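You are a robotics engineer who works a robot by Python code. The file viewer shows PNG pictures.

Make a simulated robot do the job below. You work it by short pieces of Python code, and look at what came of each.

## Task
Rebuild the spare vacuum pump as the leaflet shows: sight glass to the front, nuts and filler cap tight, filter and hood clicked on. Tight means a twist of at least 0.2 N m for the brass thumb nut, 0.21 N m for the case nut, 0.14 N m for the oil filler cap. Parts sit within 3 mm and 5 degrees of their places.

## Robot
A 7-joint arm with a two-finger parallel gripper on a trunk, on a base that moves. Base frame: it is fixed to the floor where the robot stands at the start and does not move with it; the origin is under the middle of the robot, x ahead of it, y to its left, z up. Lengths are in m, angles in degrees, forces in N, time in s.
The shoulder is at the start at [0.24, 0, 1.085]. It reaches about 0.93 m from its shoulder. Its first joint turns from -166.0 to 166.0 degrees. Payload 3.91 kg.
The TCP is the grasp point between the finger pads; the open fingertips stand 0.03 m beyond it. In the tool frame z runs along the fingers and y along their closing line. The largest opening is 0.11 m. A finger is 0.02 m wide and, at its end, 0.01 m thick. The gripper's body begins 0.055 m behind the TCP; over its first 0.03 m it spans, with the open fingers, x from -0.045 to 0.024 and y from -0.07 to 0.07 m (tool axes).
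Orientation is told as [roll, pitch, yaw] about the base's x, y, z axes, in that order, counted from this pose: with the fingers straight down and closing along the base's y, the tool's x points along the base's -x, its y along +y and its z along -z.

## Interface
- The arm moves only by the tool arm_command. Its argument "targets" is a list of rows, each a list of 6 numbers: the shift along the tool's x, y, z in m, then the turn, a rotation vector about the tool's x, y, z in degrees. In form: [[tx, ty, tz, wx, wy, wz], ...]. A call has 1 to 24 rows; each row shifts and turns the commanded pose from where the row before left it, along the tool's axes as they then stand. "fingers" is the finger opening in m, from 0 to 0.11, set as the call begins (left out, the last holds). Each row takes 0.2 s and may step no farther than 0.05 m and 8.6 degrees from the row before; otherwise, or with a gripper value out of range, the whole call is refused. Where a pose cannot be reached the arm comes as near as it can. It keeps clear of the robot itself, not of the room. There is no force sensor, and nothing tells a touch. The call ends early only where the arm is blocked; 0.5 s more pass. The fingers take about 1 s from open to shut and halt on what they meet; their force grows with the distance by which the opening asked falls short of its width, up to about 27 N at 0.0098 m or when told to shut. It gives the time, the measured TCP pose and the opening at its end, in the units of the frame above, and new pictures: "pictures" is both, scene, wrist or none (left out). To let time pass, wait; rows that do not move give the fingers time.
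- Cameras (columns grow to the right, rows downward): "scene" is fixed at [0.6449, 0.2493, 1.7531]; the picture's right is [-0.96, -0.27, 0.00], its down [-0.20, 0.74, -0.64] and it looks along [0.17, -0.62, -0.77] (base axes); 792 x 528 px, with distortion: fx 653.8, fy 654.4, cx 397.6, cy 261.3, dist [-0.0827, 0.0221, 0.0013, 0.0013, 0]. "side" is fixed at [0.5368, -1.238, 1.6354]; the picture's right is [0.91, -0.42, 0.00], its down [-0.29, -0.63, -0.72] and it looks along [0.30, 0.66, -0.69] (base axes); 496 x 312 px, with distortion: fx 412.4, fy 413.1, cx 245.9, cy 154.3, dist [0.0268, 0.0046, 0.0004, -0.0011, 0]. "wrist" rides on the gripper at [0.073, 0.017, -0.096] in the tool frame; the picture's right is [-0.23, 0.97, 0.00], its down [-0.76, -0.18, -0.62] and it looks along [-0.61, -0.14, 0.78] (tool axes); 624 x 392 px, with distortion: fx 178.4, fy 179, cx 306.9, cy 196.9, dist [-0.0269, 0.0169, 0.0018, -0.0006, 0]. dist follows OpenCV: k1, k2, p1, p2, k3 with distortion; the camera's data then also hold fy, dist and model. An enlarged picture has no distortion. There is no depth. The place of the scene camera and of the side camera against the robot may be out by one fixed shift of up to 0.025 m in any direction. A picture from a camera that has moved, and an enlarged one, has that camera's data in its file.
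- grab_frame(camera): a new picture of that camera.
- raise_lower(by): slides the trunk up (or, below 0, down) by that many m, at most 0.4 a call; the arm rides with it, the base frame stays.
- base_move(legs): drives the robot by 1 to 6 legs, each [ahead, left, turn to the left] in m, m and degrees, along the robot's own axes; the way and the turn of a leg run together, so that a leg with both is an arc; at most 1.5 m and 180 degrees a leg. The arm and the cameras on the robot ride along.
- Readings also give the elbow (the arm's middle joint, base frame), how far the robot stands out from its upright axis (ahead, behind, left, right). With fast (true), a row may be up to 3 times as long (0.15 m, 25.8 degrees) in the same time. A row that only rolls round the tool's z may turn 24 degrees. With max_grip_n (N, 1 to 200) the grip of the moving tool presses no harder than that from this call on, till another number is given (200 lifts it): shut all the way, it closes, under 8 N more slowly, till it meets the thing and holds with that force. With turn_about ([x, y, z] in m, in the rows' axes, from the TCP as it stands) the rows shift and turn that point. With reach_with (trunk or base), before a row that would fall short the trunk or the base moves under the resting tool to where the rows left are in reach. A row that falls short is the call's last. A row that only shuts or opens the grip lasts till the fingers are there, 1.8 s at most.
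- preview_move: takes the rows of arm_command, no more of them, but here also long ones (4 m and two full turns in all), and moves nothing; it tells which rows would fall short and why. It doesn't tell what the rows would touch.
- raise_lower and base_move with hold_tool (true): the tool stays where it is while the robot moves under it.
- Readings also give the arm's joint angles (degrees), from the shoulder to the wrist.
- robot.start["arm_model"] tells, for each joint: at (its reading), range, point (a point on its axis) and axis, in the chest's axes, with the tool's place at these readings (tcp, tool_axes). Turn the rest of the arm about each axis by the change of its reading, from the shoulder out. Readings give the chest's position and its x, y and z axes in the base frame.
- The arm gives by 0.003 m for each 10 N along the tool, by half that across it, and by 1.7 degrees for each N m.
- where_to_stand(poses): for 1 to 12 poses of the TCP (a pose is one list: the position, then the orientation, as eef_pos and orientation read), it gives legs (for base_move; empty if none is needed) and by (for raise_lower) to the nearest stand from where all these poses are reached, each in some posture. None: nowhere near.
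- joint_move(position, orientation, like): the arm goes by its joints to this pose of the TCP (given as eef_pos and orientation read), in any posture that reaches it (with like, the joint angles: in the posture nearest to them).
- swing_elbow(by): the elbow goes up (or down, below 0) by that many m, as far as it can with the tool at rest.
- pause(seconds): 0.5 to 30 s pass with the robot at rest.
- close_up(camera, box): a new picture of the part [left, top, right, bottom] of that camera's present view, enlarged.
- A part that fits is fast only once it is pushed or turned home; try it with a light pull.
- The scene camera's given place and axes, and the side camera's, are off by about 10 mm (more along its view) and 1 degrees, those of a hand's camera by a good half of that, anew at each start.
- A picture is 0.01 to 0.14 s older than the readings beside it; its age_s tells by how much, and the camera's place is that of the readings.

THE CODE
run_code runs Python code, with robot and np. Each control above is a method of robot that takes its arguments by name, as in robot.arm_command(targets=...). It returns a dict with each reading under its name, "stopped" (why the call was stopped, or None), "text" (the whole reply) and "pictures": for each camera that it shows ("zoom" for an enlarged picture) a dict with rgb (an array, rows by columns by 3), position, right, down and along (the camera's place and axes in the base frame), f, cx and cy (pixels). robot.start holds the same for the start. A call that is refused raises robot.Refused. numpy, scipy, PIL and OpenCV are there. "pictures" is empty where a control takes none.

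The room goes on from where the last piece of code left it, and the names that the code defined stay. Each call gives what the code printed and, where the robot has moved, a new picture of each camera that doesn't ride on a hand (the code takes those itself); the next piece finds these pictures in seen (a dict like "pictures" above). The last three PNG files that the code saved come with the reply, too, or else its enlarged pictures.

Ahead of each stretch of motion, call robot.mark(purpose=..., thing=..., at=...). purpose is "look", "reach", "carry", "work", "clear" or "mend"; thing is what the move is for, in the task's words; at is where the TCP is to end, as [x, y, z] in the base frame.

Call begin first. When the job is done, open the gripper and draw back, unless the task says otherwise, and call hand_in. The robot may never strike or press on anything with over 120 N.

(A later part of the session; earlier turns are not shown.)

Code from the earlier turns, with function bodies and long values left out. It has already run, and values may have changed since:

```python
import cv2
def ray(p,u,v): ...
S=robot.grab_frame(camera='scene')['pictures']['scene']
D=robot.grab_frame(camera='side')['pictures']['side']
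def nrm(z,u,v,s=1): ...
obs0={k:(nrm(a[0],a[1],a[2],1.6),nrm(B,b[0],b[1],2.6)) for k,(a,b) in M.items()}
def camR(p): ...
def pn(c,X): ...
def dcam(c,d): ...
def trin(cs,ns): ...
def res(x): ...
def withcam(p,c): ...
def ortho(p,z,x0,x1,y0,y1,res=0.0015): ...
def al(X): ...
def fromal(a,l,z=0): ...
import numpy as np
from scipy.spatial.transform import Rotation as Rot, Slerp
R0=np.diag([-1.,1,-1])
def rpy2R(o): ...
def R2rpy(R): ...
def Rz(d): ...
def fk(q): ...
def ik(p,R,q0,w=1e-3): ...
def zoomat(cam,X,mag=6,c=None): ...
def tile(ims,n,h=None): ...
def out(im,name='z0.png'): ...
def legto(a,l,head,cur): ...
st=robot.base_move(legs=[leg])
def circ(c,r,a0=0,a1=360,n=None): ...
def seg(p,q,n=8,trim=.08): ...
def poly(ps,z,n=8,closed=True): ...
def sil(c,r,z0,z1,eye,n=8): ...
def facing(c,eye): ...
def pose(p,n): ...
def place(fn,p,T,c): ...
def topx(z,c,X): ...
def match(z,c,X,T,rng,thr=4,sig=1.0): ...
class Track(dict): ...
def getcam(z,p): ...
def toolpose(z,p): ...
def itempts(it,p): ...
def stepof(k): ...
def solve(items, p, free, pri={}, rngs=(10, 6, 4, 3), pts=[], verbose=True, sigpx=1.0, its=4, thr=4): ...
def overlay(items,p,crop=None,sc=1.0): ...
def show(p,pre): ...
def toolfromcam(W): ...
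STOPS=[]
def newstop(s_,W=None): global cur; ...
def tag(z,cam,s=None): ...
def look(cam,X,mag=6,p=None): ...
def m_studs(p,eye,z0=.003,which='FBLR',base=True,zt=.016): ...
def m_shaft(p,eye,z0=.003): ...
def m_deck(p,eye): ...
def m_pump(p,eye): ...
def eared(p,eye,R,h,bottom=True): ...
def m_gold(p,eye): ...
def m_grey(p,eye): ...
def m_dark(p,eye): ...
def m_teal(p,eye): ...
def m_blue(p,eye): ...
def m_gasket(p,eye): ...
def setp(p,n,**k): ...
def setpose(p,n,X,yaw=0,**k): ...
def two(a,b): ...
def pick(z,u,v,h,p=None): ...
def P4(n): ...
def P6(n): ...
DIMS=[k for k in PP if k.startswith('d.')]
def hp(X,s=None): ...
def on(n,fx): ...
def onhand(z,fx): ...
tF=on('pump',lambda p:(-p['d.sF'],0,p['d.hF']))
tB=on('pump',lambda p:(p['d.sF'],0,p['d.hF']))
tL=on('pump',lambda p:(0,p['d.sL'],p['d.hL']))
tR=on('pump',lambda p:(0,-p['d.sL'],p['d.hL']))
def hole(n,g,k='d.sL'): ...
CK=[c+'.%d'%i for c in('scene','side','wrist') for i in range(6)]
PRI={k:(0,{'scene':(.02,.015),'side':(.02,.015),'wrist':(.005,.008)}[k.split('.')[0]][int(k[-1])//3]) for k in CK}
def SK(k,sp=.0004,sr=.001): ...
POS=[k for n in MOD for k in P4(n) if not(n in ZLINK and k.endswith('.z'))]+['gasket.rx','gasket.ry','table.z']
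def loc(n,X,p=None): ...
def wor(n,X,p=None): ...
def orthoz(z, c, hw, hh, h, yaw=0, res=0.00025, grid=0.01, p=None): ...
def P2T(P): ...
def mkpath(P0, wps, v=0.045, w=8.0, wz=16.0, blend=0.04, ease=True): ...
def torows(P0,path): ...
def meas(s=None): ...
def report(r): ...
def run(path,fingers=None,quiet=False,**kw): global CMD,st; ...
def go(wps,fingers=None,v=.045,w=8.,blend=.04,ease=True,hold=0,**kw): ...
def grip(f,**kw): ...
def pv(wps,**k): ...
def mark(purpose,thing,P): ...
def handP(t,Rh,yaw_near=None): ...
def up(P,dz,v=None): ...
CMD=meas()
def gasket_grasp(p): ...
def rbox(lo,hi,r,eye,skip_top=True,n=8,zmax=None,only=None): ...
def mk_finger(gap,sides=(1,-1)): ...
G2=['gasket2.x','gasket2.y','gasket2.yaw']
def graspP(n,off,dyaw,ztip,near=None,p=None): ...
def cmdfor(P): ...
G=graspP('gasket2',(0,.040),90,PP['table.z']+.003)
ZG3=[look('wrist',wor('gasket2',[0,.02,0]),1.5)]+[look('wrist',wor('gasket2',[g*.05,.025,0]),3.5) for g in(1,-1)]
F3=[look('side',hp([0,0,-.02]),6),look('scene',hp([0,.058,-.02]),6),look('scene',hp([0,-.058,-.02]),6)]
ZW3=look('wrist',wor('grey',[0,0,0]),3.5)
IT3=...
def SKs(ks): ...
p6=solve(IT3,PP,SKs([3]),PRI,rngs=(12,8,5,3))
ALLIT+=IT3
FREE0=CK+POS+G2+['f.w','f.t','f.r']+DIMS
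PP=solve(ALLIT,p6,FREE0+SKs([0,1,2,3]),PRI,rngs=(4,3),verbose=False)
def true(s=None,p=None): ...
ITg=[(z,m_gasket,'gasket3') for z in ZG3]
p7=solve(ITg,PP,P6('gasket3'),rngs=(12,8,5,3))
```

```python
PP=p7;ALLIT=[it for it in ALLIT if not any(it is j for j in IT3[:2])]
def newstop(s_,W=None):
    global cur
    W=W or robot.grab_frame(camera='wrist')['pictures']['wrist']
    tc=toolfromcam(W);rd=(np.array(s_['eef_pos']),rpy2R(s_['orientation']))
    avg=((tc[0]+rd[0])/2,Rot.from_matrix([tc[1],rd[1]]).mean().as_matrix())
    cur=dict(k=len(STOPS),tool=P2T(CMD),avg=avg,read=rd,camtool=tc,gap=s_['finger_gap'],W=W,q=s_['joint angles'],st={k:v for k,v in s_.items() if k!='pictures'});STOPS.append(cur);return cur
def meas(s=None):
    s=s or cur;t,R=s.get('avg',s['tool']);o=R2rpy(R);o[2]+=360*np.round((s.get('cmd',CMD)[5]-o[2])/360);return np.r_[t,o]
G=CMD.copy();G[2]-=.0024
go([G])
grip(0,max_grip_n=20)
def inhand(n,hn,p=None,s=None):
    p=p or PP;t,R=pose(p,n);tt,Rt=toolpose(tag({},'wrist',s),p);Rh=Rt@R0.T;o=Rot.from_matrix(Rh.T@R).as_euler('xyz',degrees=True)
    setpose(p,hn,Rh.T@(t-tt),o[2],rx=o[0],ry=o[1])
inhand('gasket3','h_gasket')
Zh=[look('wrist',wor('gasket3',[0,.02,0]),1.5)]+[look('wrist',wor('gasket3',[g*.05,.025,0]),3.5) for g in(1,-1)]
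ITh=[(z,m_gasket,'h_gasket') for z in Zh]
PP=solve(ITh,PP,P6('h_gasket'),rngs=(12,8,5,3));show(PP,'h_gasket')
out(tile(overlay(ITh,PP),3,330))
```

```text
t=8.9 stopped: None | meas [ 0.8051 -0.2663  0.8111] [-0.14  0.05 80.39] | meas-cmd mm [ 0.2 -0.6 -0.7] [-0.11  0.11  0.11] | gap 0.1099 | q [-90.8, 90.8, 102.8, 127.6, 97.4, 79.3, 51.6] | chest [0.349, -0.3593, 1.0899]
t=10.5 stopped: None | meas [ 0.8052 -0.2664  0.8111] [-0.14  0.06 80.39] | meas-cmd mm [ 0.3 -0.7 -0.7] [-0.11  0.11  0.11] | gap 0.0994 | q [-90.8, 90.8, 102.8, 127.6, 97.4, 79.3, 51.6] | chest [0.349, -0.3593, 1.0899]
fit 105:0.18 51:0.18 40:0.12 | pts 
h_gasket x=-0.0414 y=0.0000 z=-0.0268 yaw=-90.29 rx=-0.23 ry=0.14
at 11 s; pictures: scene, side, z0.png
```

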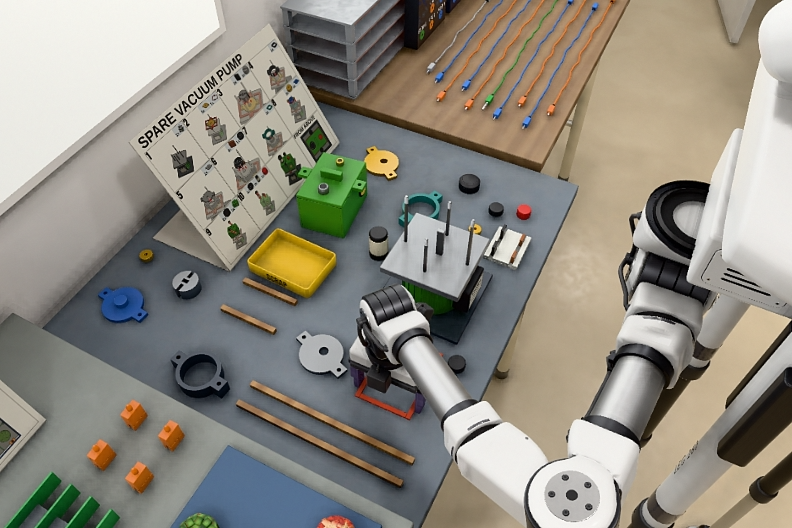

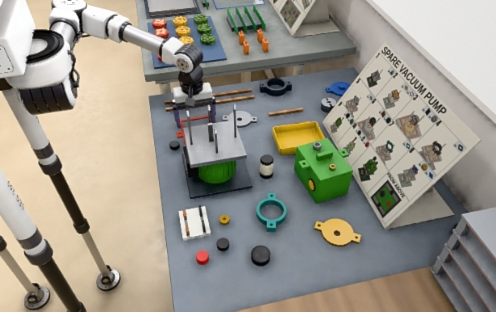

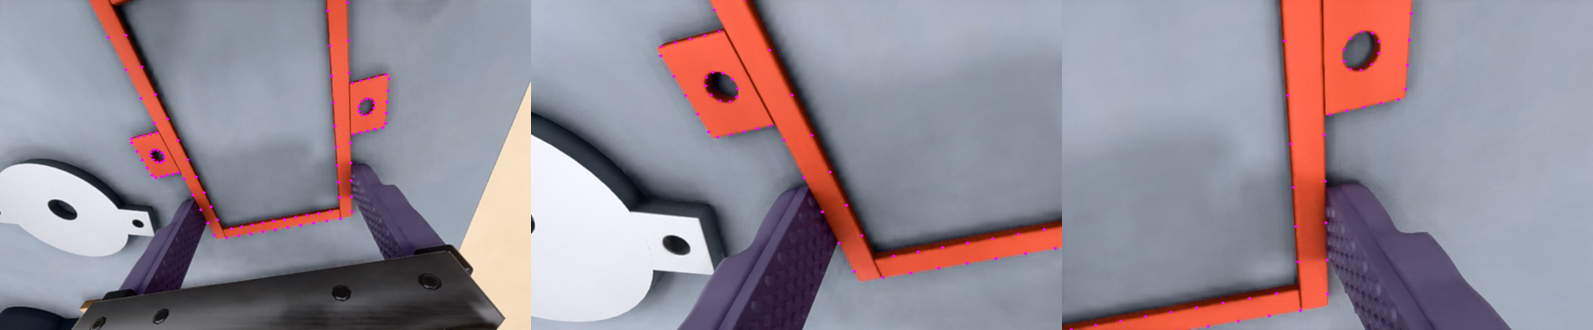

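```python
def placeP(hn,off,ztop,dyaw=0,near=None,p=None,level=True,ref='pump'):
    p=p or PP;th,Rh=pose(p,hn)
    if not level: Rh=Rz(p[hn+'.yaw'])
    t=wor(ref,[off[0],off[1],ztop],p);R=Rz(p[ref+'.yaw']+dyaw)@Rh.T;return handP(t-R@th,R,near)
H=placeP('h_gasket',(0,0),PP['d.hF']+.004+.006,level=False);print(H)
mark('carry','red gasket',placeP('h_gasket',(0,0),.004,level=False))
a=CMD.copy();a[2]=H[2]+.025
go([up(CMD,.03,.02),a,up(H,.025),up(H,0,.015)],blend=.05)
def studlooks(which,dz=0,mags=(4,6,6)):
    zs=[]
    for k in which:
        X={'F':tF,'B':tB,'L':tL,'R':tR}[k](PP)+[0,0,dz-.008];zs.append(look('wrist',X,mags[0]))
    X=wor('pump',[0,0,.085+dz]);return zs+[look('wrist',wor('pump',[0,0,.04]),2.6),look('scene',X,5.5),look('side',X,5)]
ZS=studlooks('FB')
ITs=[(z,m_gasket,'h_gasket') for z in ZS]+[(z,m_pump,'pump') for z in ZS]
out(tile(overlay(ITs,PP),3,400))
```

```text
[ 0.7928 -0.4479  1.0432  0.      0.     79.3735]
t=13.5 stopped: None | meas [ 0.7925 -0.449   1.0416] [ 0.3   0.02 79.34] | meas-cmd mm [-0.3 -1.1 -1.6] [ 0.3   0.02 -0.03] | gap 0.0994 | q [-67.1, 109.2, 71.7, 126.0, 63.6, 92.9, 27.3] | chest [0.3492, -0.3589, 1.0857]
at 14 s; pictures: scene, side, z0.png
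```

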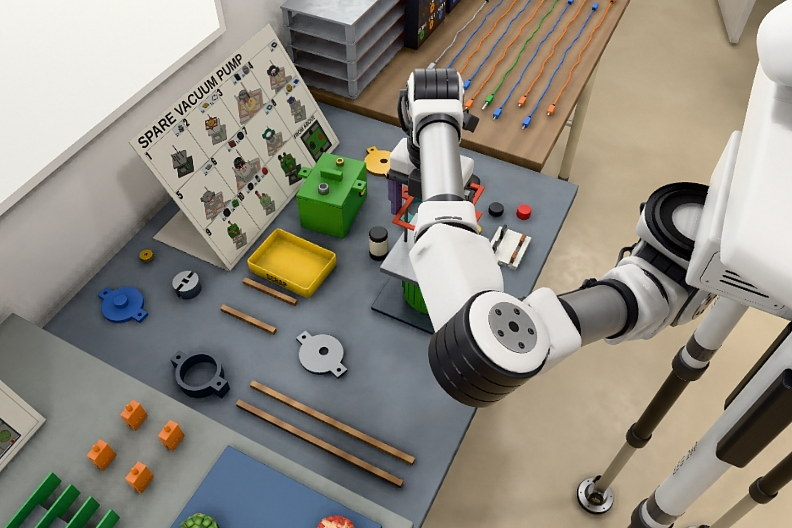

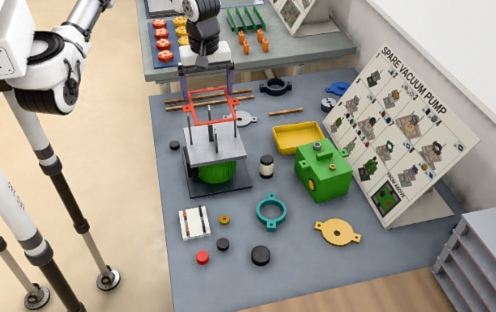

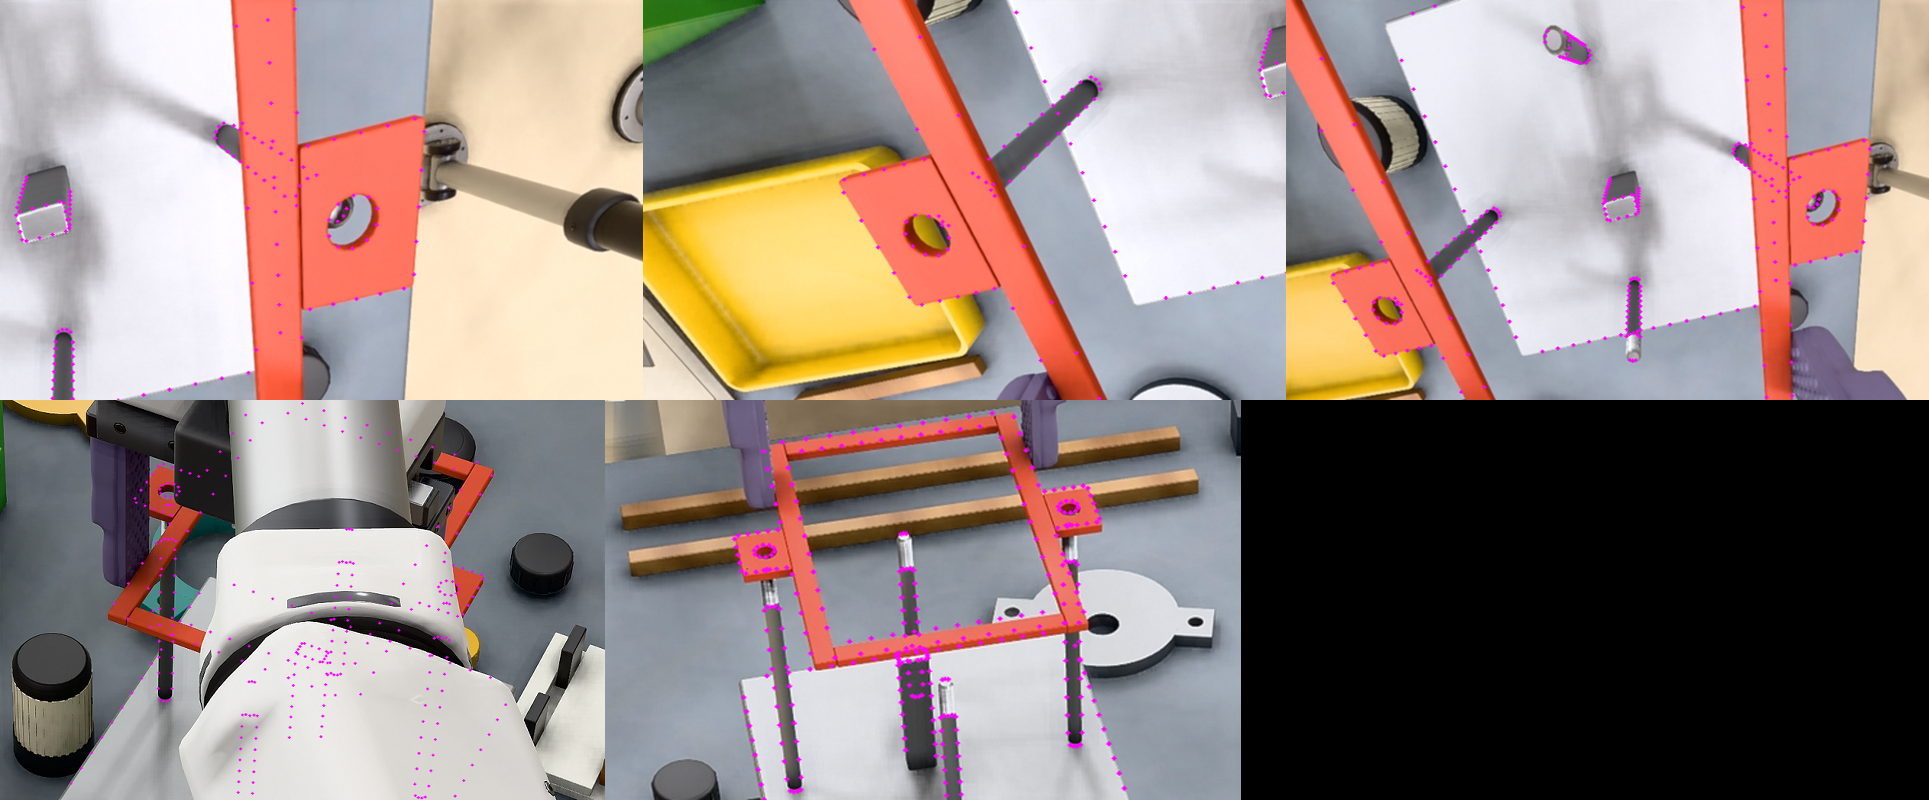

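```python
def SKc(k,sp=.0005,sr=.003): return SK(k,sp,sr)
PP['h_gasket.rx']+=1.0
ITp=[(z,m_pump,'pump') for z in ZS[:3]]+[(ZS[4],m_pump,'pump')];ITg=[(z,m_gasket,'h_gasket') for z in ZS[:3]+ZS[4:]]
p8=solve(ITg,PP,P6('h_gasket'),rngs=(12,8,5))
p8=solve(ITp+ITg,p8,P6('h_gasket')+SKc(cur['k']),PRI,rngs=(6,4,3));show(p8,'h_gasket');show(p8,'s%d'%cur['k'])
ALLIT+=[ITp[2]];CALSTOPS=[0,1,2,3,cur['k']]
def calfree(): return FREE0+sum([SK(k,.0008,.002) if k<4 else SKc(k) for k in CALSTOPS],[])
PP=solve(ALLIT+ITg,p8,calfree()+P6('h_gasket'),PRI,rngs=(3,),verbose=False)
for n in['d','wrist','s%d'%cur['k'],'table','pump','h_gasket']: show(PP,n)
def held(hn,X,p=None):
    p=p or PP;t,R=pose(p,hn);tt,Rt=toolpose(tag({},'wrist'),p);return tt+Rt@R0.T@(t+R@np.array(X,float))
for g in(1,-1): print(np.round(1e3*loc('pump',held('h_gasket',[g*PP['d.sF'],0,-.004])),2))
out(tile(overlay(ITp+ITg,PP),2,400))
```

```text
fit 32:2.69 35:0.71 75:0.50 130:0.65 | pts 
fit 71:0.33 52:0.24 162:0.32 148:0.17 32:0.64 35:0.27 75:0.27 128:0.26 | pts 
h_gasket x=-0.0415 y=-0.0001 z=-0.0267 yaw=-90.19 rx=0.01 ry=0.43
s6 0=0.0002 1=-0.0005 2=-0.0007 3=0.0027 4=0.0029 5=0.0025
d rs=0.0028 sF=0.0578 sL=0.0458 hF=0.1092 hL=0.0816 th=0.0143 rt=0.0020 e=0.0059 sa=0.0057 sb=0.0032 hs=0.0582 pa=0.0710 pb=0.0713 ew=0.0108 eL=0.0547 rh=0.0037 R=0.0379 rc=0.0083 hgold=0.0079 hgrey=0.0078 hblue=0.0077 hdark=0.0257 hteal=0.0178 rb=0.0308 hk=0.0108 rk=0.0118 ga=0.0497 gb=0.0676 gw=0.0077 gew=0.0119 gL=0.0677 rhg=0.0038 hg=0.0040
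wrist 0=0.0009 1=0.0034 2=-0.0011 3=0.0027 4=-0.0012 5=-0.0024
s6 0=0.0001 1=-0.0002 2=-0.0004 3=0.0022 4=0.0028 5=0.0016
table z=0.7811
pump x=0.7851 y=-0.4884 z=0.8975 yaw=-10.95
h_gasket x=-0.0414 y=-0.0001 z=-0.0268 yaw=-90.20 rx=0.01 ry=0.39
[ 58.19  -0.12 113.81]
[-57.48  -0.55 114.96]
at 14 s; pictures: z0.png
```

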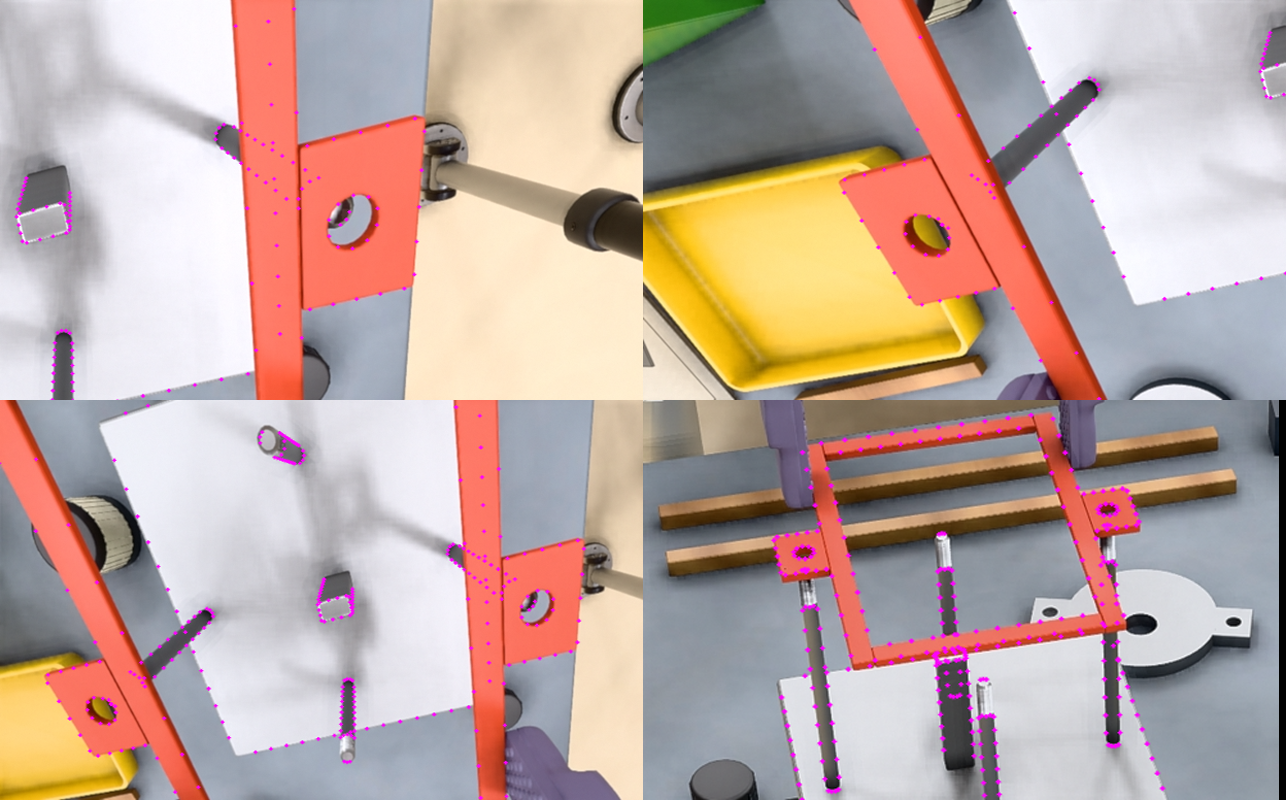

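```python
def dpump(da,dl,dz=0,dyaw=0): return np.r_[Rz(PP['pump.yaw'])@[da,dl,dz],0,0,dyaw]
H=CMD+dpump(-.00035,.00033,0,-.15)
go([up(H,-.002,.004),up(H,-.018,.005)],blend=0)
ZS=studlooks('FB')
out(tile(overlay([(z,m_gasket,'h_gasket') for z in ZS[:2]+ZS[4:]],PP),3,330))
```

```text
t=14.8 stopped: None | meas [ 0.7936 -0.4487  1.0242] [ 0.27  0.04 79.31] | meas-cmd mm [ 1.  -1.2 -0.9] [0.27 0.04 0.09] | gap 0.0994 | q [-67.0, 108.2, 73.8, 127.3, 65.7, 91.4, 26.8] | chest [0.3492, -0.3589, 1.0857]
at 15 s; pictures: scene, side, z0.png
```

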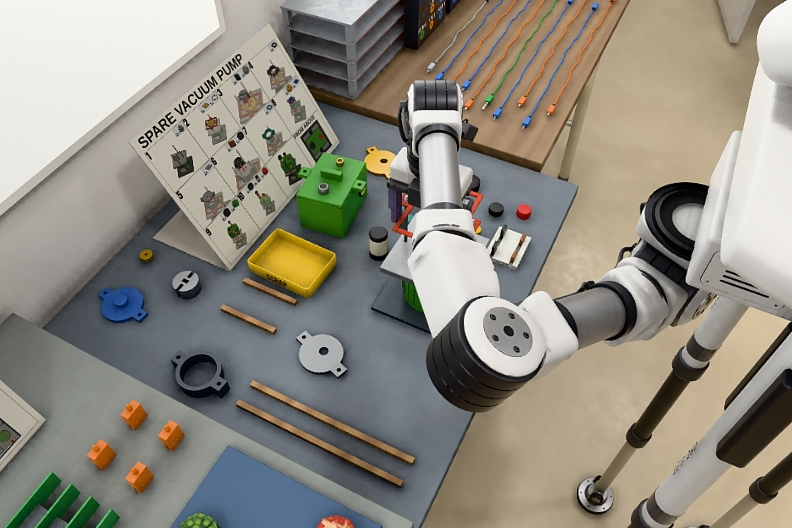

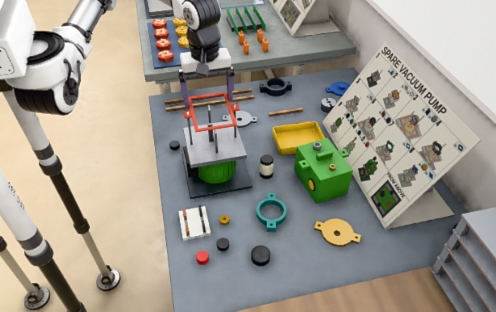

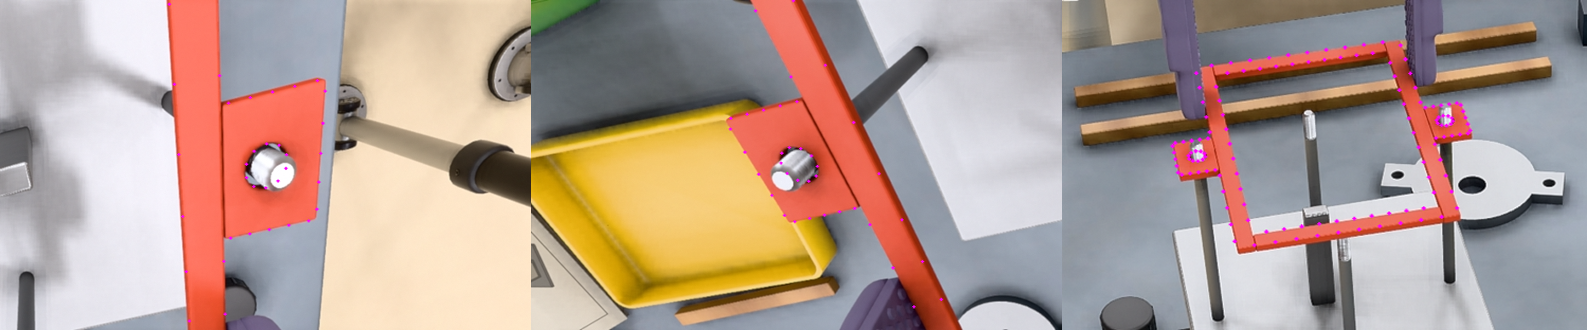

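```python
go([up(CMD,-.085,.025),up(CMD,-.0955,.006)],blend=0)
mark('clear','red gasket',up(CMD,.13))
grip(.11)
ZS=studlooks('FB',-.1)
setpose(PP,'gasketP',wor('pump',[0,0,.004]),PP['pump.yaw'],rx=0,ry=0)
ITg=[(z,m_gasket,'gasketP') for z in ZS[:3]+ZS[4:]]
p9=solve(ITg,PP,P6('gasketP'),rngs=(8,5,3));print(np.round(loc('pump',wor('gasketP',[0,0,0],p9))*1e3,1));show(p9,'gasketP')
out(tile(overlay(ITg,p9),2,330))
def chest(s=None):
    s=s or st;return np.array(s['chest position']),np.array(s['chest axes']).T
def jac(q):
    t,R,_=fk(q);J=np.zeros((6,7))
    for i in range(7):
        d=np.zeros(7);d[i]=.01;t2,R2,_=fk(q+d);J[:3,i]=(t2-t)/np.radians(.01);J[3:,i]=Rot.from_matrix(R2@R.T).as_rotvec()/np.radians(.01)
    return t,R,J
def emul(path,q=None,ch=None):
    q=np.array(st['joint angles'] if q is None else q,float);ct,cR=ch or chest();o=[]
    for P in path:
        t,R=P2T(P);t=cR.T@(t-ct);R=cR.T@R
        for _ in range(3):
            a,b,J=jac(q);e=np.r_[t-a,Rot.from_matrix(R@b.T).as_rotvec()];q=q+np.degrees(J.T@np.linalg.solve(J@J.T+1e-5*np.eye(6),e))
        a,b,pts=fk(q);o.append((q.copy(),pts@cR.T+ct,np.linalg.norm(t-a)))
    return o
for i in range(2,len(STOPS)):
    a=STOPS[i-1].get('cmd',meas(STOPS[i-1]));o=emul(mkpath(a,[STOPS[i]['cmd']]),STOPS[i-1]['q'],chest(STOPS[i]['st']));print(np.round(o[-1][0]),STOPS[i]['q'])
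```

```text
t=16.6 stopped: None | meas [ 0.7931 -0.4486  0.9295] [ 0.21  0.03 79.34] | meas-cmd mm [ 0.5 -1.1 -0.2] [0.21 0.03 0.12] | gap 0.0994 | q [-65.9, 102.6, 87.0, 131.9, 78.4, 83.9, 24.3] | chest [0.3491, -0.3589, 1.0857]
t=17.3 stopped: None | meas [ 0.7931 -0.4486  0.9296] [ 0.15  0.09 79.34] | meas-cmd mm [ 0.5 -1.1 -0.1] [0.15 0.09 0.12] | gap 0.11 | q [-65.9, 102.6, 87.0, 132.0, 78.5, 83.9, 24.2] | chest [0.3492, -0.3589, 1.0857]
fit 29:0.38 33:0.33 90:0.27 127:0.56 | pts 
[-0.2  0.1  4.9]
gasketP x=0.7849 y=-0.4882 z=0.9025 yaw=-11.05 rx=-0.15 ry=-0.01
[-97.  86.  91. 125.  98.  94.  62.] [-96.3, 97.1, 96.9, 125.4, 92.7, 82.6, 61.0]
[-91.  91. 103. 128.  97.  79.  52.] [-90.8, 90.9, 102.6, 127.7, 97.1, 79.4, 51.6]
[-91.  91. 103. 128.  97.  79.  52.] [-90.8, 90.8, 102.8, 127.6, 97.4, 79.3, 51.6]
[-91.  91. 103. 128.  97.  79.  52.] [-90.8, 90.8, 102.8, 127.6, 97.4, 79.3, 51.6]
[-67. 108.  71. 126.  64.  94.  27.] [-67.1, 109.2, 71.7, 126.0, 63.6, 92.9, 27.3]
[-68. 108.  73. 128.  66.  91.  27.] [-67.0, 108.2, 73.8, 127.3, 65.7, 91.4, 26.8]
[-66. 103.  87. 132.  79.  84.  24.] [-65.9, 102.6, 87.0, 131.9, 78.4, 83.9, 24.3]
[-66. 103.  87. 132.  79.  84.  24.] [-65.9, 102.6, 87.0, 132.0, 78.5, 83.9, 24.2]
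at 17 s; pictures: scene, side, z0.png
```

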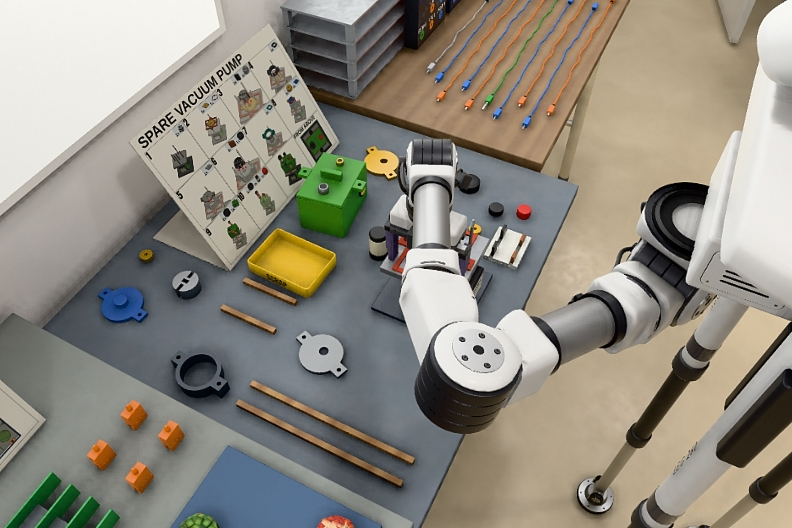

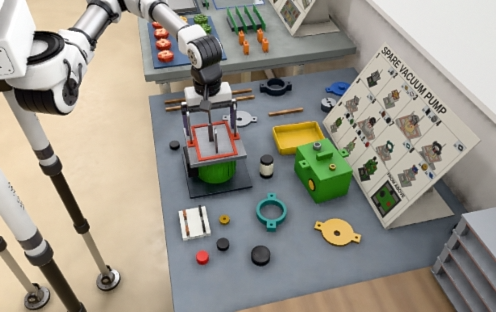

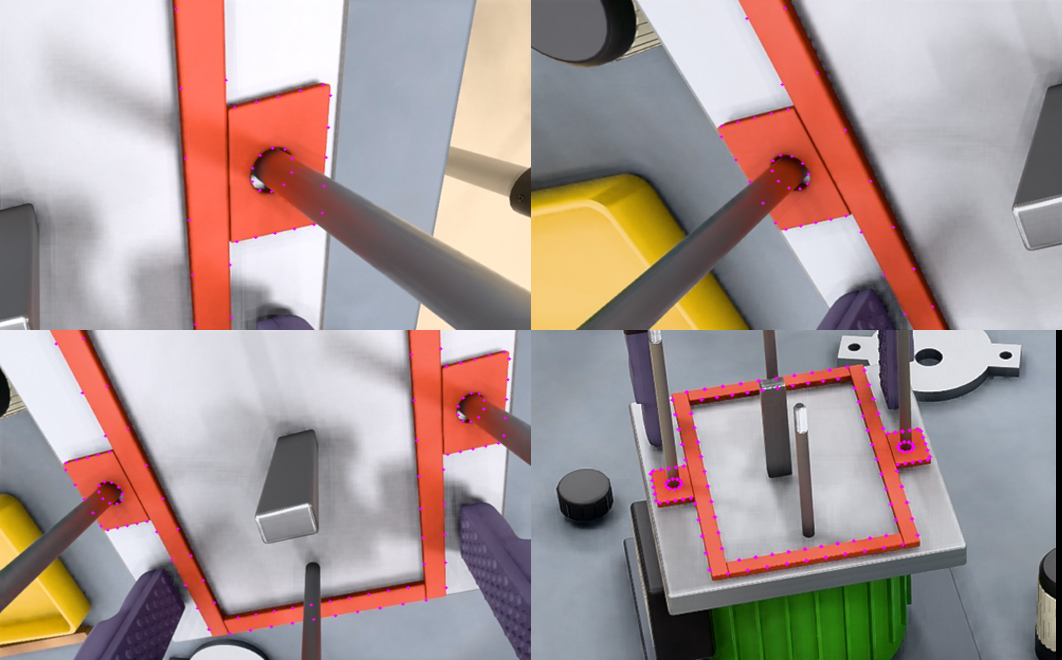

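```python
S['cam']='scene';D['cam']='side'
def un(p,u,v):
    d=ray(p,u,v);d=camR(p).T@d;return d[:2]/d[2]
def tri2(a,b): return trin([getcam(S,PP),getcam(D,PP)],[un(S,*a),un(D,*b)])
LEAF=[tri2((129,143),(385,43)),tri2((270,25),(482,139)),tri2((229,271),(322,121)),tri2((340,147),(384,228))]
print([al(x) for x in LEAF])
P1={k:trin([getcam(S,PP),getcam(D,PP)],v) for k,v in obs0.items()}
for k in P1: print(k,P1[k],al(P1[k]))
g=np.linspace(0,1,15)
OBS={'leaf':np.array([LEAF[2]+(LEAF[3]-LEAF[2])*u+(LEAF[0]-LEAF[2])*v for u in g for v in g]),'studs':np.array([f(PP) for f in(tF,tB,tL,tR)])}
cc=(P1['case_f']+P1['case_b'])/2;OBS['case']=np.array([cc+[a,b,.02] for a in np.linspace(-.06,.06,5) for b in np.linspace(-.068,.068,5)])
def segd(P,a,b):
    t=np.clip((P-a)@(b-a)/((b-a)@(b-a)),0,1);return np.linalg.norm(P-a-t[:,None]*(b-a),axis=1).min()
def check(wps,dz=0,P0_=None,q=None,ch=None,**k):
    ct,cR=ch or chest();o=emul(mkpath(CMD if P0_ is None else P0_,wps,**k),q,(ct+[0,0,dz],cR));r={}
    for n,P in OBS.items(): r[n]=round(min(min(segd(P,x[1][1],x[1][3]),segd(P,x[1][3],x[1][5]))-.06 for x in o),3)
    Q=np.array([x[0] for x in o]);print('arm clearance',{a:float(b) for a,b in r.items()},'err %.4f'%max(x[2] for x in o),'qmin',np.round(Q.min(0)),'qmax',np.round(Q.max(0)),'end',np.round(Q[-1]),'elbow',np.round(o[-1][1][3],3));return o
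G=graspP('gold',(0,0),-90+34,PP['table.z']+.001);print(G)
a=up(CMD,0);a[2]=1.07;b=G.copy();b[2]=1.0
for dz in(0,.075): check([a,b,G],dz)
out(np.zeros((4,4,3),np.uint8),'n.png')
```

```text
[array([ 1.3786, -0.2065,  1.0414]), array([ 1.3768, -0.6239,  1.045 ]), array([ 1.2274, -0.2031,  0.7887]), array([ 1.2268, -0.619 ,  0.7797])]
tipB [ 0.842  -0.4989  1.0069] [ 0.9206 -0.3322  1.0069]
tipF [ 0.7283 -0.4778  1.0064] [ 0.8049 -0.3329  1.0064]
tipL [ 0.794  -0.4432  0.9783] [ 0.863  -0.2866  0.9783]
tipR [ 0.776  -0.534   0.9781] [ 0.8623 -0.3792  0.9781]
pBR [ 0.8411 -0.5708  0.8983] [ 0.9332 -0.403   0.8983]
pFR [ 0.7017 -0.5446  0.8984] [ 0.7914 -0.4035  0.8984]
pFL [ 0.7289 -0.4051  0.8966] [ 0.7919 -0.2613  0.8966]
teal_r [ 0.837  -0.7251  0.7991] [ 0.9581 -0.5554  0.7991]
bnut1 [ 0.7405 -0.6584  0.7951] [ 0.8508 -0.508   0.7951]
red [ 0.6549 -0.736   0.7971] [ 0.7812 -0.6003  0.7971]
cnut1 [ 0.7105 -0.7245  0.7987] [ 0.8336 -0.5785  0.7987]
filter [ 0.9086 -0.5549  0.8425] [ 0.9964 -0.3748  0.8425]
gold_f [ 0.9464 -0.7694  0.7889] [ 1.0739 -0.5784  0.7889]
gold_b [ 1.0095 -0.8362  0.7891] [ 1.1483 -0.6323  0.7891]
gold_c [ 0.9739 -0.8071  0.7894] [ 1.1079 -0.6103  0.7894]
case_f [ 0.9714 -0.6378  0.8727] [ 1.0737 -0.4445  0.8727]
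case_b [ 1.0869 -0.6443  0.873 ] [ 1.1883 -0.4292  0.873 ]
case_oil [ 1.0263 -0.6829  0.8835] [ 1.1361 -0.4785  0.8835]
case_fil [ 1.0307 -0.6017  0.8856] [ 1.1252 -0.3979  0.8856]
grey_f [ 0.8975 -0.2867  0.7848] [ 0.9354 -0.1134  0.7848]
grey_b [ 0.9773 -0.3294  0.7898] [ 1.0217 -0.1405  0.7898]
grey_c [ 0.9343 -0.3122  0.7896] [ 0.9763 -0.1316  0.7896]
gask_f [ 0.7474 -0.2172  0.791 ] [ 0.7749 -0.0733  0.791 ]
cnut2 [ 0.7094 -0.3473  0.799 ] [ 0.7619 -0.2082  0.799 ]
dark_f [ 1.0716 -0.1954  0.8076] [1.0893 0.0089 0.8076]
dark_b [ 1.1614 -0.2243  0.8024] [ 1.1828 -0.0027  0.8024]
blue_f [ 1.2799 -0.2913  0.7894] [ 1.3118 -0.0463  0.7894]
rotor1 [ 1.2239 -0.3717  0.8095] [ 1.2718 -0.1358  0.8095]
hood [ 0.7788 -0.7877  0.8018] [ 0.9126 -0.6279  0.8018]
baseFR [ 0.6866 -0.555   0.7928] [ 0.7785 -0.4165  0.7928]
[ 0.9783 -0.8032  0.8121  0.      0.     77.1695]
arm clearance {'leaf': 0.161, 'studs': 0.012, 'case': 0.083} err 0.0000 qmin [-68.  90.  71.  48.  62.  79.  25.] qmax [  4. 113. 104. 132.  81.  94.  41.] end [  4.  90. 104.  49.  81.  79.  40.] elbow [ 0.787 -0.502  1.077]
arm clearance {'leaf': 0.161, 'studs': 0.049, 'case': 0.088} err 0.0000 qmin [-67.  83.  80.  43.  71.  75.  22.] qmax [  7. 107. 104. 133.  86.  88.  42.] end [  7.  83. 104.  43.  85.  75.  42.] elbow [ 0.777 -0.516  1.107]
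at 17 s; pictures: none, as the robot has not moved
```

```python
def resync(r,old):
    # the arm rode with the chest: carry the commanded pose along
    global CMD,st
    t0,R0_=chest(old);t1,R1=chest(r);t,R=P2T(CMD);R2=R1@R0_.T@R;t2=t1+R1@R0_.T@(t-t0);o=R2rpy(R2);o[2]+=360*np.round((CMD[5]-o[2])/360)
    CMD=np.r_[t2,o];st=r;newstop(r);cur['cmd']=CMD.copy();report(r)
old=st;r=robot.raise_lower(by=.075);print(r['trunk travel left (down, up)']);resync(r,old)
CMDride=CMD.copy();CMD=old_cmd=up(STOPS[-2]['cmd'],.075);print(CMDride-CMD)
G=graspP('gold',(0,0),-90+34,PP['table.z']+.001)
mark('reach','brass plate',G)
a=CMD.copy();a[2]=1.075;b=G.copy();b[2]=1.0;m=(a+b)/2;m[2]=1.075
go([a,m,b,up(G,.03,.03)],fingers=None,blend=.05)
def partlooks(n,mw=2.5,z=0,ms=6):
    X=wor(n,[0,0,z]);return [look('wrist',X,mw),look('scene',X,ms),look('side',X,ms)]
ZP=partlooks('gold',3)
out(tile(overlay([(z,m_gold,'gold') for z in ZP]+[(z,mk_finger(.11),'h_f') for z in ZP],PP),3,400))
```

```text
[-0.675, 0.007]
t=18.8 stopped: None | meas [ 0.7925 -0.4488  1.0042] [ 0.14  0.05 79.37] | meas-cmd mm [ 0.7 -1.4  1.2] [0.13 0.05 0.15] | gap 0.11 | q [-65.9, 102.5, 86.8, 131.9, 78.3, 84.2, 24.3] | chest [0.3485, -0.3589, 1.1591]
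[-0.0007  0.     -0.0017  0.0114  0.0011  0.    ]
t=22.7 stopped: None | meas [ 0.9799 -0.8044  0.8399] [ 0.03  0.12 77.35] | meas-cmd mm [ 1.6 -1.1 -2.1] [0.03 0.12 0.18] | gap 0.11 | q [5.9, 85.1, 103.1, 45.1, 84.0, 77.2, 41.1] | chest [0.3484, -0.3588, 1.1591]
at 23 s; pictures: scene, side, z0.png
```

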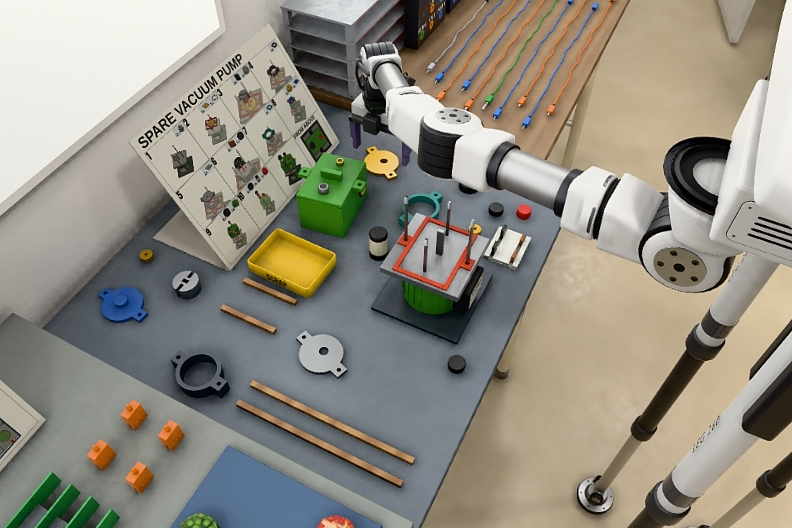

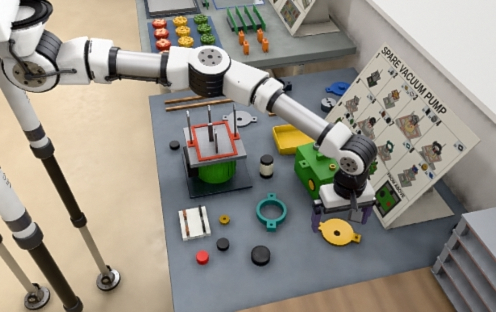

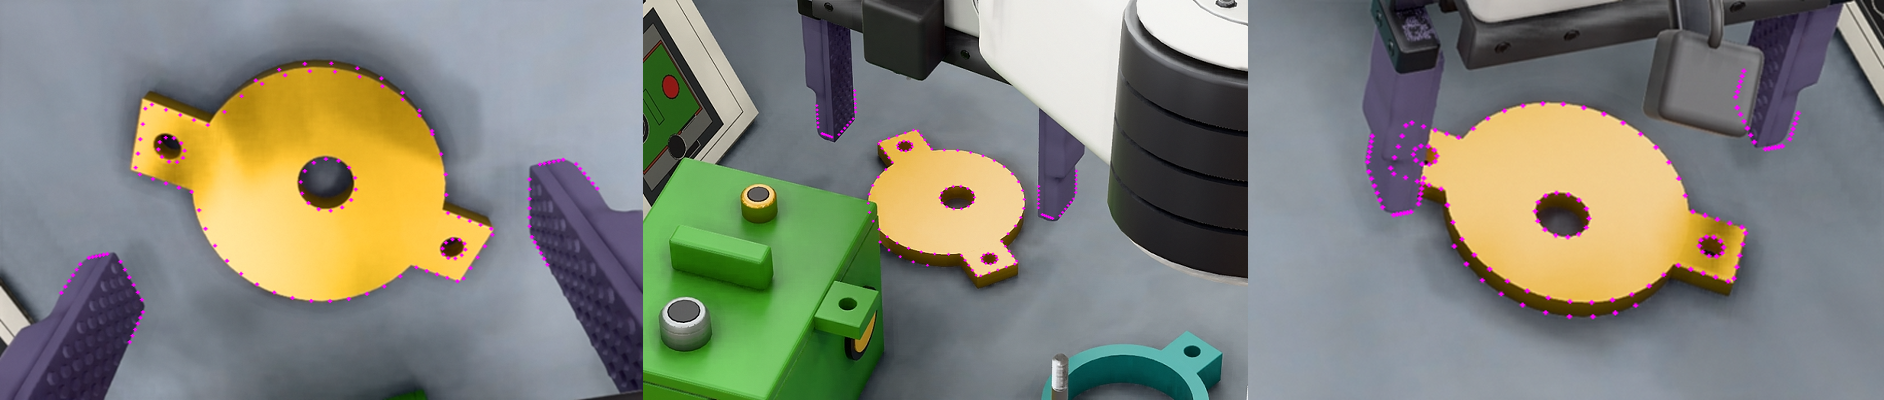

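```python
ITa=[(ZP[0],m_gold,'gold'),(ZP[1],mk_finger(.11),'h_f'),(ZP[2],mk_finger(.11),'h_f')]
k=cur['k'];p=solve(ITa,PP,SK(k,.002,.004),PRI,rngs=(8,5,3));show(p,'s%d'%k)
ALLIT+=ITa;WIDE={k}
def calfree(): return FREE0+sum([SK(k,.0008,.002) if k<4 else (SK(k,.002,.004) if k in WIDE else SKc(k)) for k in CALSTOPS],[])
CALSTOPS.append(k)
PP=solve(ALLIT,p,calfree(),PRI,rngs=(3,),verbose=False)
for n in['wrist','s%d'%k,'table','pump','gold']: show(PP,n)
def sync(rot=True):
    global CMD
    T=true();d=T-CMD
    if not rot: T[3:]=CMD[3:]
    CMD=T;print('sync mm',np.round(d[:3]*1e3,1),np.round(d[3:],2))
sync()
G=graspP('gold',(0,0),-90+34,PP['table.z']+.0008)
go([up(G,0,.012)],fingers=.095)
grip(0,max_grip_n=200)
inhand('gold','h_gold')
Zh=[look('wrist',wor('gold',[0,0,0]),2.2)]
ITh=[(z,m_gold,'h_gold') for z in Zh]
PP=solve(ITh,PP,P6('h_gold'),rngs=(12,8,5,3));show(PP,'h_gold')
out(tile(overlay(ITh,PP),3,400))
```

```text
fit 100:0.25 48:0.14 38:0.39 | pts 
s11 0=0.0001 1=0.0014 2=-0.0010 3=-0.0004 4=0.0034 5=0.0040
wrist 0=0.0008 1=0.0035 2=-0.0012 3=0.0028 4=-0.0009 5=-0.0019
s11 0=-0.0001 1=0.0011 2=-0.0011 3=-0.0005 4=0.0029 5=0.0035
table z=0.7811
pump x=0.7850 y=-0.4884 z=0.8976 yaw=-10.97
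gold x=0.9781 y=-0.8036 z=0.8029 yaw=133.12
sync mm [-0.1  1.1 -1.1] [0.16 0.07 0.2 ]
t=24.5 stopped: None | meas [ 0.9779 -0.8041  0.8129] [-0.31 -0.15 76.86] | meas-cmd mm [-0.2 -0.6  1. ] [-0.31 -0.15 -0.25] | gap 0.098 | q [7.2, 82.8, 104.0, 42.7, 85.0, 75.2, 42.3] | chest [0.3484, -0.3589, 1.1591]
t=25.7 stopped: None | meas [ 0.978  -0.8042  0.8131] [-0.31 -0.14 76.86] | meas-cmd mm [-0.2 -0.6  1.2] [-0.31 -0.14 -0.25] | gap 0.0754 | q [7.2, 82.8, 104.0, 42.6, 84.9, 75.2, 42.4] | chest [0.3484, -0.3589, 1.1591]
fit 95:0.17 | pts 
h_gold x=-0.0003 y=-0.0002 z=-0.0246 yaw=56.15 rx=-0.13 ry=-0.04
at 26 s; pictures: scene, side, z0.png
```

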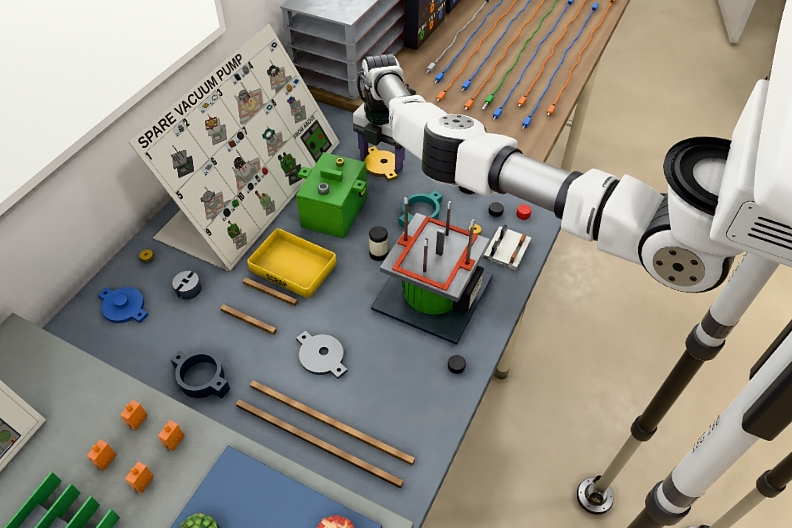

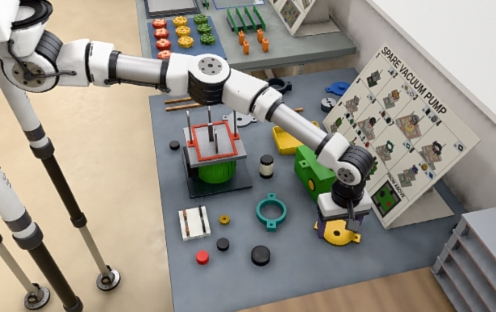

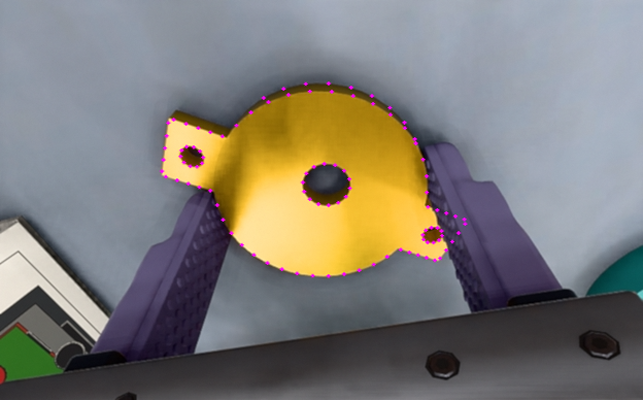

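```python
H=placeP('h_gold',(0,0),PP['d.hL']+.008+.006,90,level=False);print(H)
mark('carry','brass plate',placeP('h_gold',(0,0),.008,90,level=False))
a=up(CMD,.05,.025);b=(CMD*.8+H*.2);b[2]=1.0;c=CMD*.45+H*.55;c[2]=1.075;d=H.copy();d[2]=1.075
wps=[a,b,c,d,up(H,.01,.02),up(H,0,.006)];check(wps)
go(wps,blend=.05)
def hoverlooks(hz,mw=2.0):
    X=wor('pump',[0,0,hz]);return [look('wrist',X+[0,0,-.02],mw),look('scene',X+[0,0,-.02],5),look('side',X+[0,0,-.02],4.6)]
ZS=hoverlooks(.09)
ITp=[(z,m_pump,'pump') for z in (ZS[0],ZS[2])];ITg=[(z,m_gold,'h_gold') for z in (ZS[0],ZS[2])]
out(tile(overlay(ITp+ITg,PP)+[ZS[1]],3,400))
```

```text
[ 0.7853 -0.4882  1.0176  0.      0.     22.8774]
arm clearance {'leaf': 0.167, 'studs': 0.053, 'case': 0.099} err 0.0000 qmin [-59.  84.  77.  44.  71.  76.  39.] qmax [  6. 107. 104. 131.  84.  92.  75.] end [-59. 100.  83. 131.  78.  88.  74.] elbow [ 0.707 -0.135  1.226]
t=29.4 stopped: None | meas [ 0.7869 -0.4892  1.017 ] [ 0.03  0.07 22.85] | meas-cmd mm [ 1.6 -1.  -0.7] [ 0.03  0.07 -0.03] | gap 0.0754 | q [-58.7, 99.4, 83.2, 131.0, 78.5, 88.8, 73.8] | chest [0.3485, -0.359, 1.1591]
at 29 s; pictures: scene, side, z0.png
```

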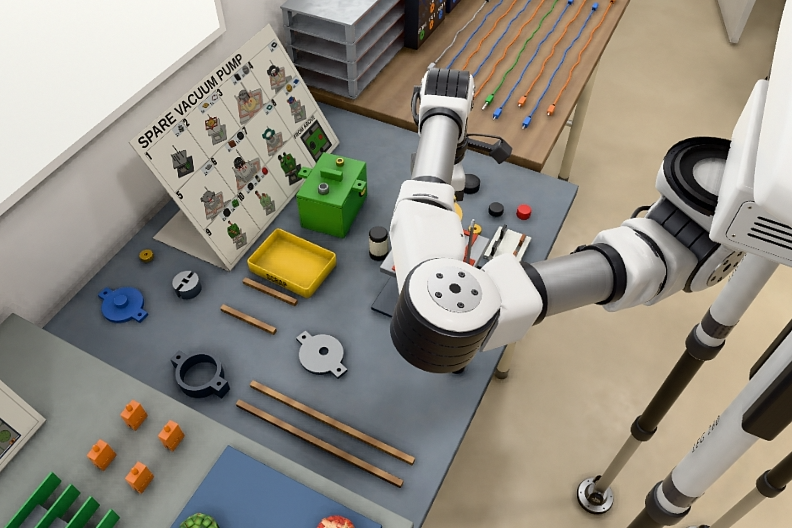

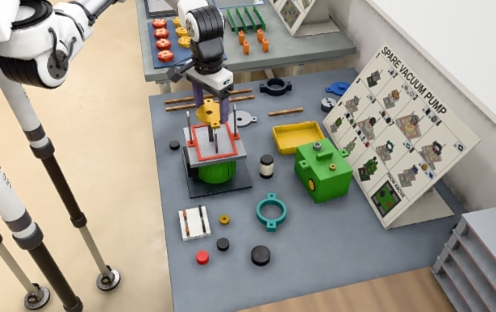

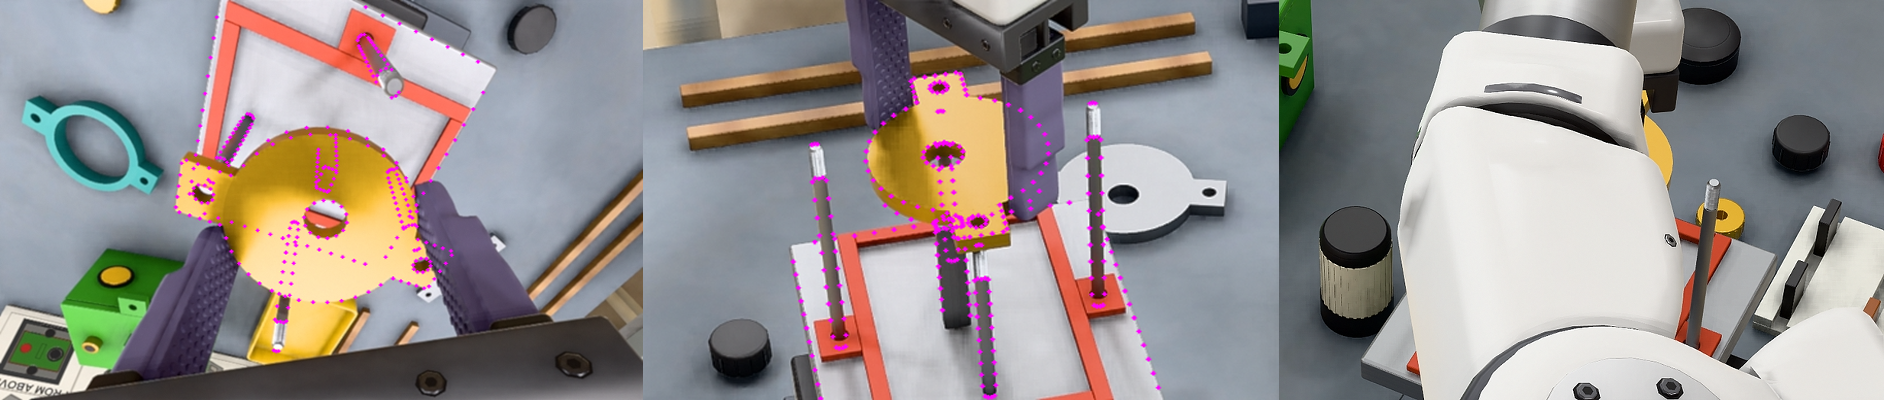

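```python
def boxpts(lo,hi,n=2): return np.array([[x,y,z] for x in np.linspace(lo[0],hi[0],n) for y in np.linspace(lo[1],hi[1],n) for z in np.linspace(lo[2],hi[2],n)])
def cylpts(c,r,z0,z1): return np.vstack([circ([c[0],c[1],z],r,n=24)[0] for z in(z0,z1)])
def handhulls(gap,body=True):
    H=[]
    for g in(1,-1): H+=[boxpts([-.0108,g*gap/2,-.0305],[.0108,g*(gap/2+.0115),-.008]),boxpts([-.0115,g*gap/2,-.012],[.0115,g*(gap/2+.019),.055])]
    return H+([boxpts([-.024,-.06,.052],[.024,.06,.09],5)] if body else [])
def earhulls(h): return [cylpts((0,0),.0385,0,-h),boxpts([-.0555,-.0115,-h],[.0555,.0115,0])]
def masked(z,hn=None,hulls=[],hand=True,p=None,world=[],pad=5):
    p=p or PP;q=dict(z);m=np.ones(z['rgb'].shape[:2],np.uint8);c=getcam(z,p);tt,Rt=toolpose(z,p);Rh=Rt@R0.T;L=list(world)
    if hand: L+=[P@Rh.T+tt for P in handhulls(z['gap'])]
    if hn:
        t,R=pose(p,hn);L+=[(P@R.T+t)@Rh.T+tt for P in hulls]
    for P in L:
        P=P[((P-c[0])@c[1])[:,2]>.01]
        if len(P)>2: cv2.fillConvexPoly(m,cv2.convexHull(np.clip(topx(z,c,P),-2e4,2e4).astype(np.int32)),0)
    q['mask']=cv2.erode(m,np.ones((2*pad+1,)*2,np.uint8),borderValue=1)>0;return q
def m_fixed(p,eye,z0=.007): return m_studs(p,eye,z0,base=False)+m_deck(p,eye)
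def align(hn,fn,hulls,ZS,env=None,rngs=(8,5,3),cams=(0,2),free=None,pri={}):
    global PP
    env=env or [(m_fixed,'pump'),(m_gasket,'gasketP')];k=cur['k'];zs=[ZS[i] for i in cams]
    Ih=[(masked(z),fn,hn) for z in zs];Iw=[(masked(z,hn,hulls),f,n) for z in zs if z['cam']=='wrist' for f,n in env]
    If=[(z,mk_finger(cur['gap']),'h_f',.5) for z in zs if z['cam']!='wrist']
    P=dict(PRI);ks=SK(k,.0012,.004);P.update({a:PRI[a] for a in ks});P.update(pri)
    PP=solve(Ih+Iw+If,PP,(free or P6(hn))+ks,P,rngs=rngs);show(PP,hn);show(PP,'s%d'%k);return Ih+Iw+If
def holes(hn,h,s='d.sL'):
    o=[loc('pump',held(hn,[g*PP[s],0,-h])) for g in(1,-1)];m=(o[0]+o[1])/2;d=o[0]-o[1];yaw=(np.degrees(np.arctan2(d[1],d[0]))+45)%90-45
    n=Rz(-PP['pump.yaw'])@(held(hn,[0,0,1])-held(hn,[0,0,0]))
    print('holes',np.round(o[0]*1e3,2),np.round(o[1]*1e3,2),'yaw err %.2f'%yaw,'tilt a,l',np.round(np.degrees(n[:2]),2));return m,yaw
PP.update({k:p9[k] for k in P6('gasketP')});PP['gasketP.z']=PP['pump.z']+.004;PP['gasketP.rx']=PP['gasketP.ry']=0
I=align('h_gold',m_gold,earhulls(.008),ZS);m,yaw=holes('h_gold',.008);print(loc('pump',held('h_gold',[0,.006,0])))
out(tile([im for i,im in enumerate(overlay(I,PP)) if i<3],3,400))
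```

```text
fit 76:0.25 65:0.22 71:0.19 65:0.47 45:0.36 | pts 
h_gold x=-0.0005 y=-0.0002 z=-0.0244 yaw=56.26 rx=0.28 ry=-0.34
s14 0=0.0008 1=-0.0004 2=-0.0001 3=-0.0009 4=0.0022 5=0.0003
holes [ 0.63 45.45 87.8 ] [  0.84 -46.25  87.37] yaw err 0.13 tilt a,l [ 0.4  -0.27]
[-0.0052 -0.0005  0.0956]
at 29 s; pictures: z0.png
```

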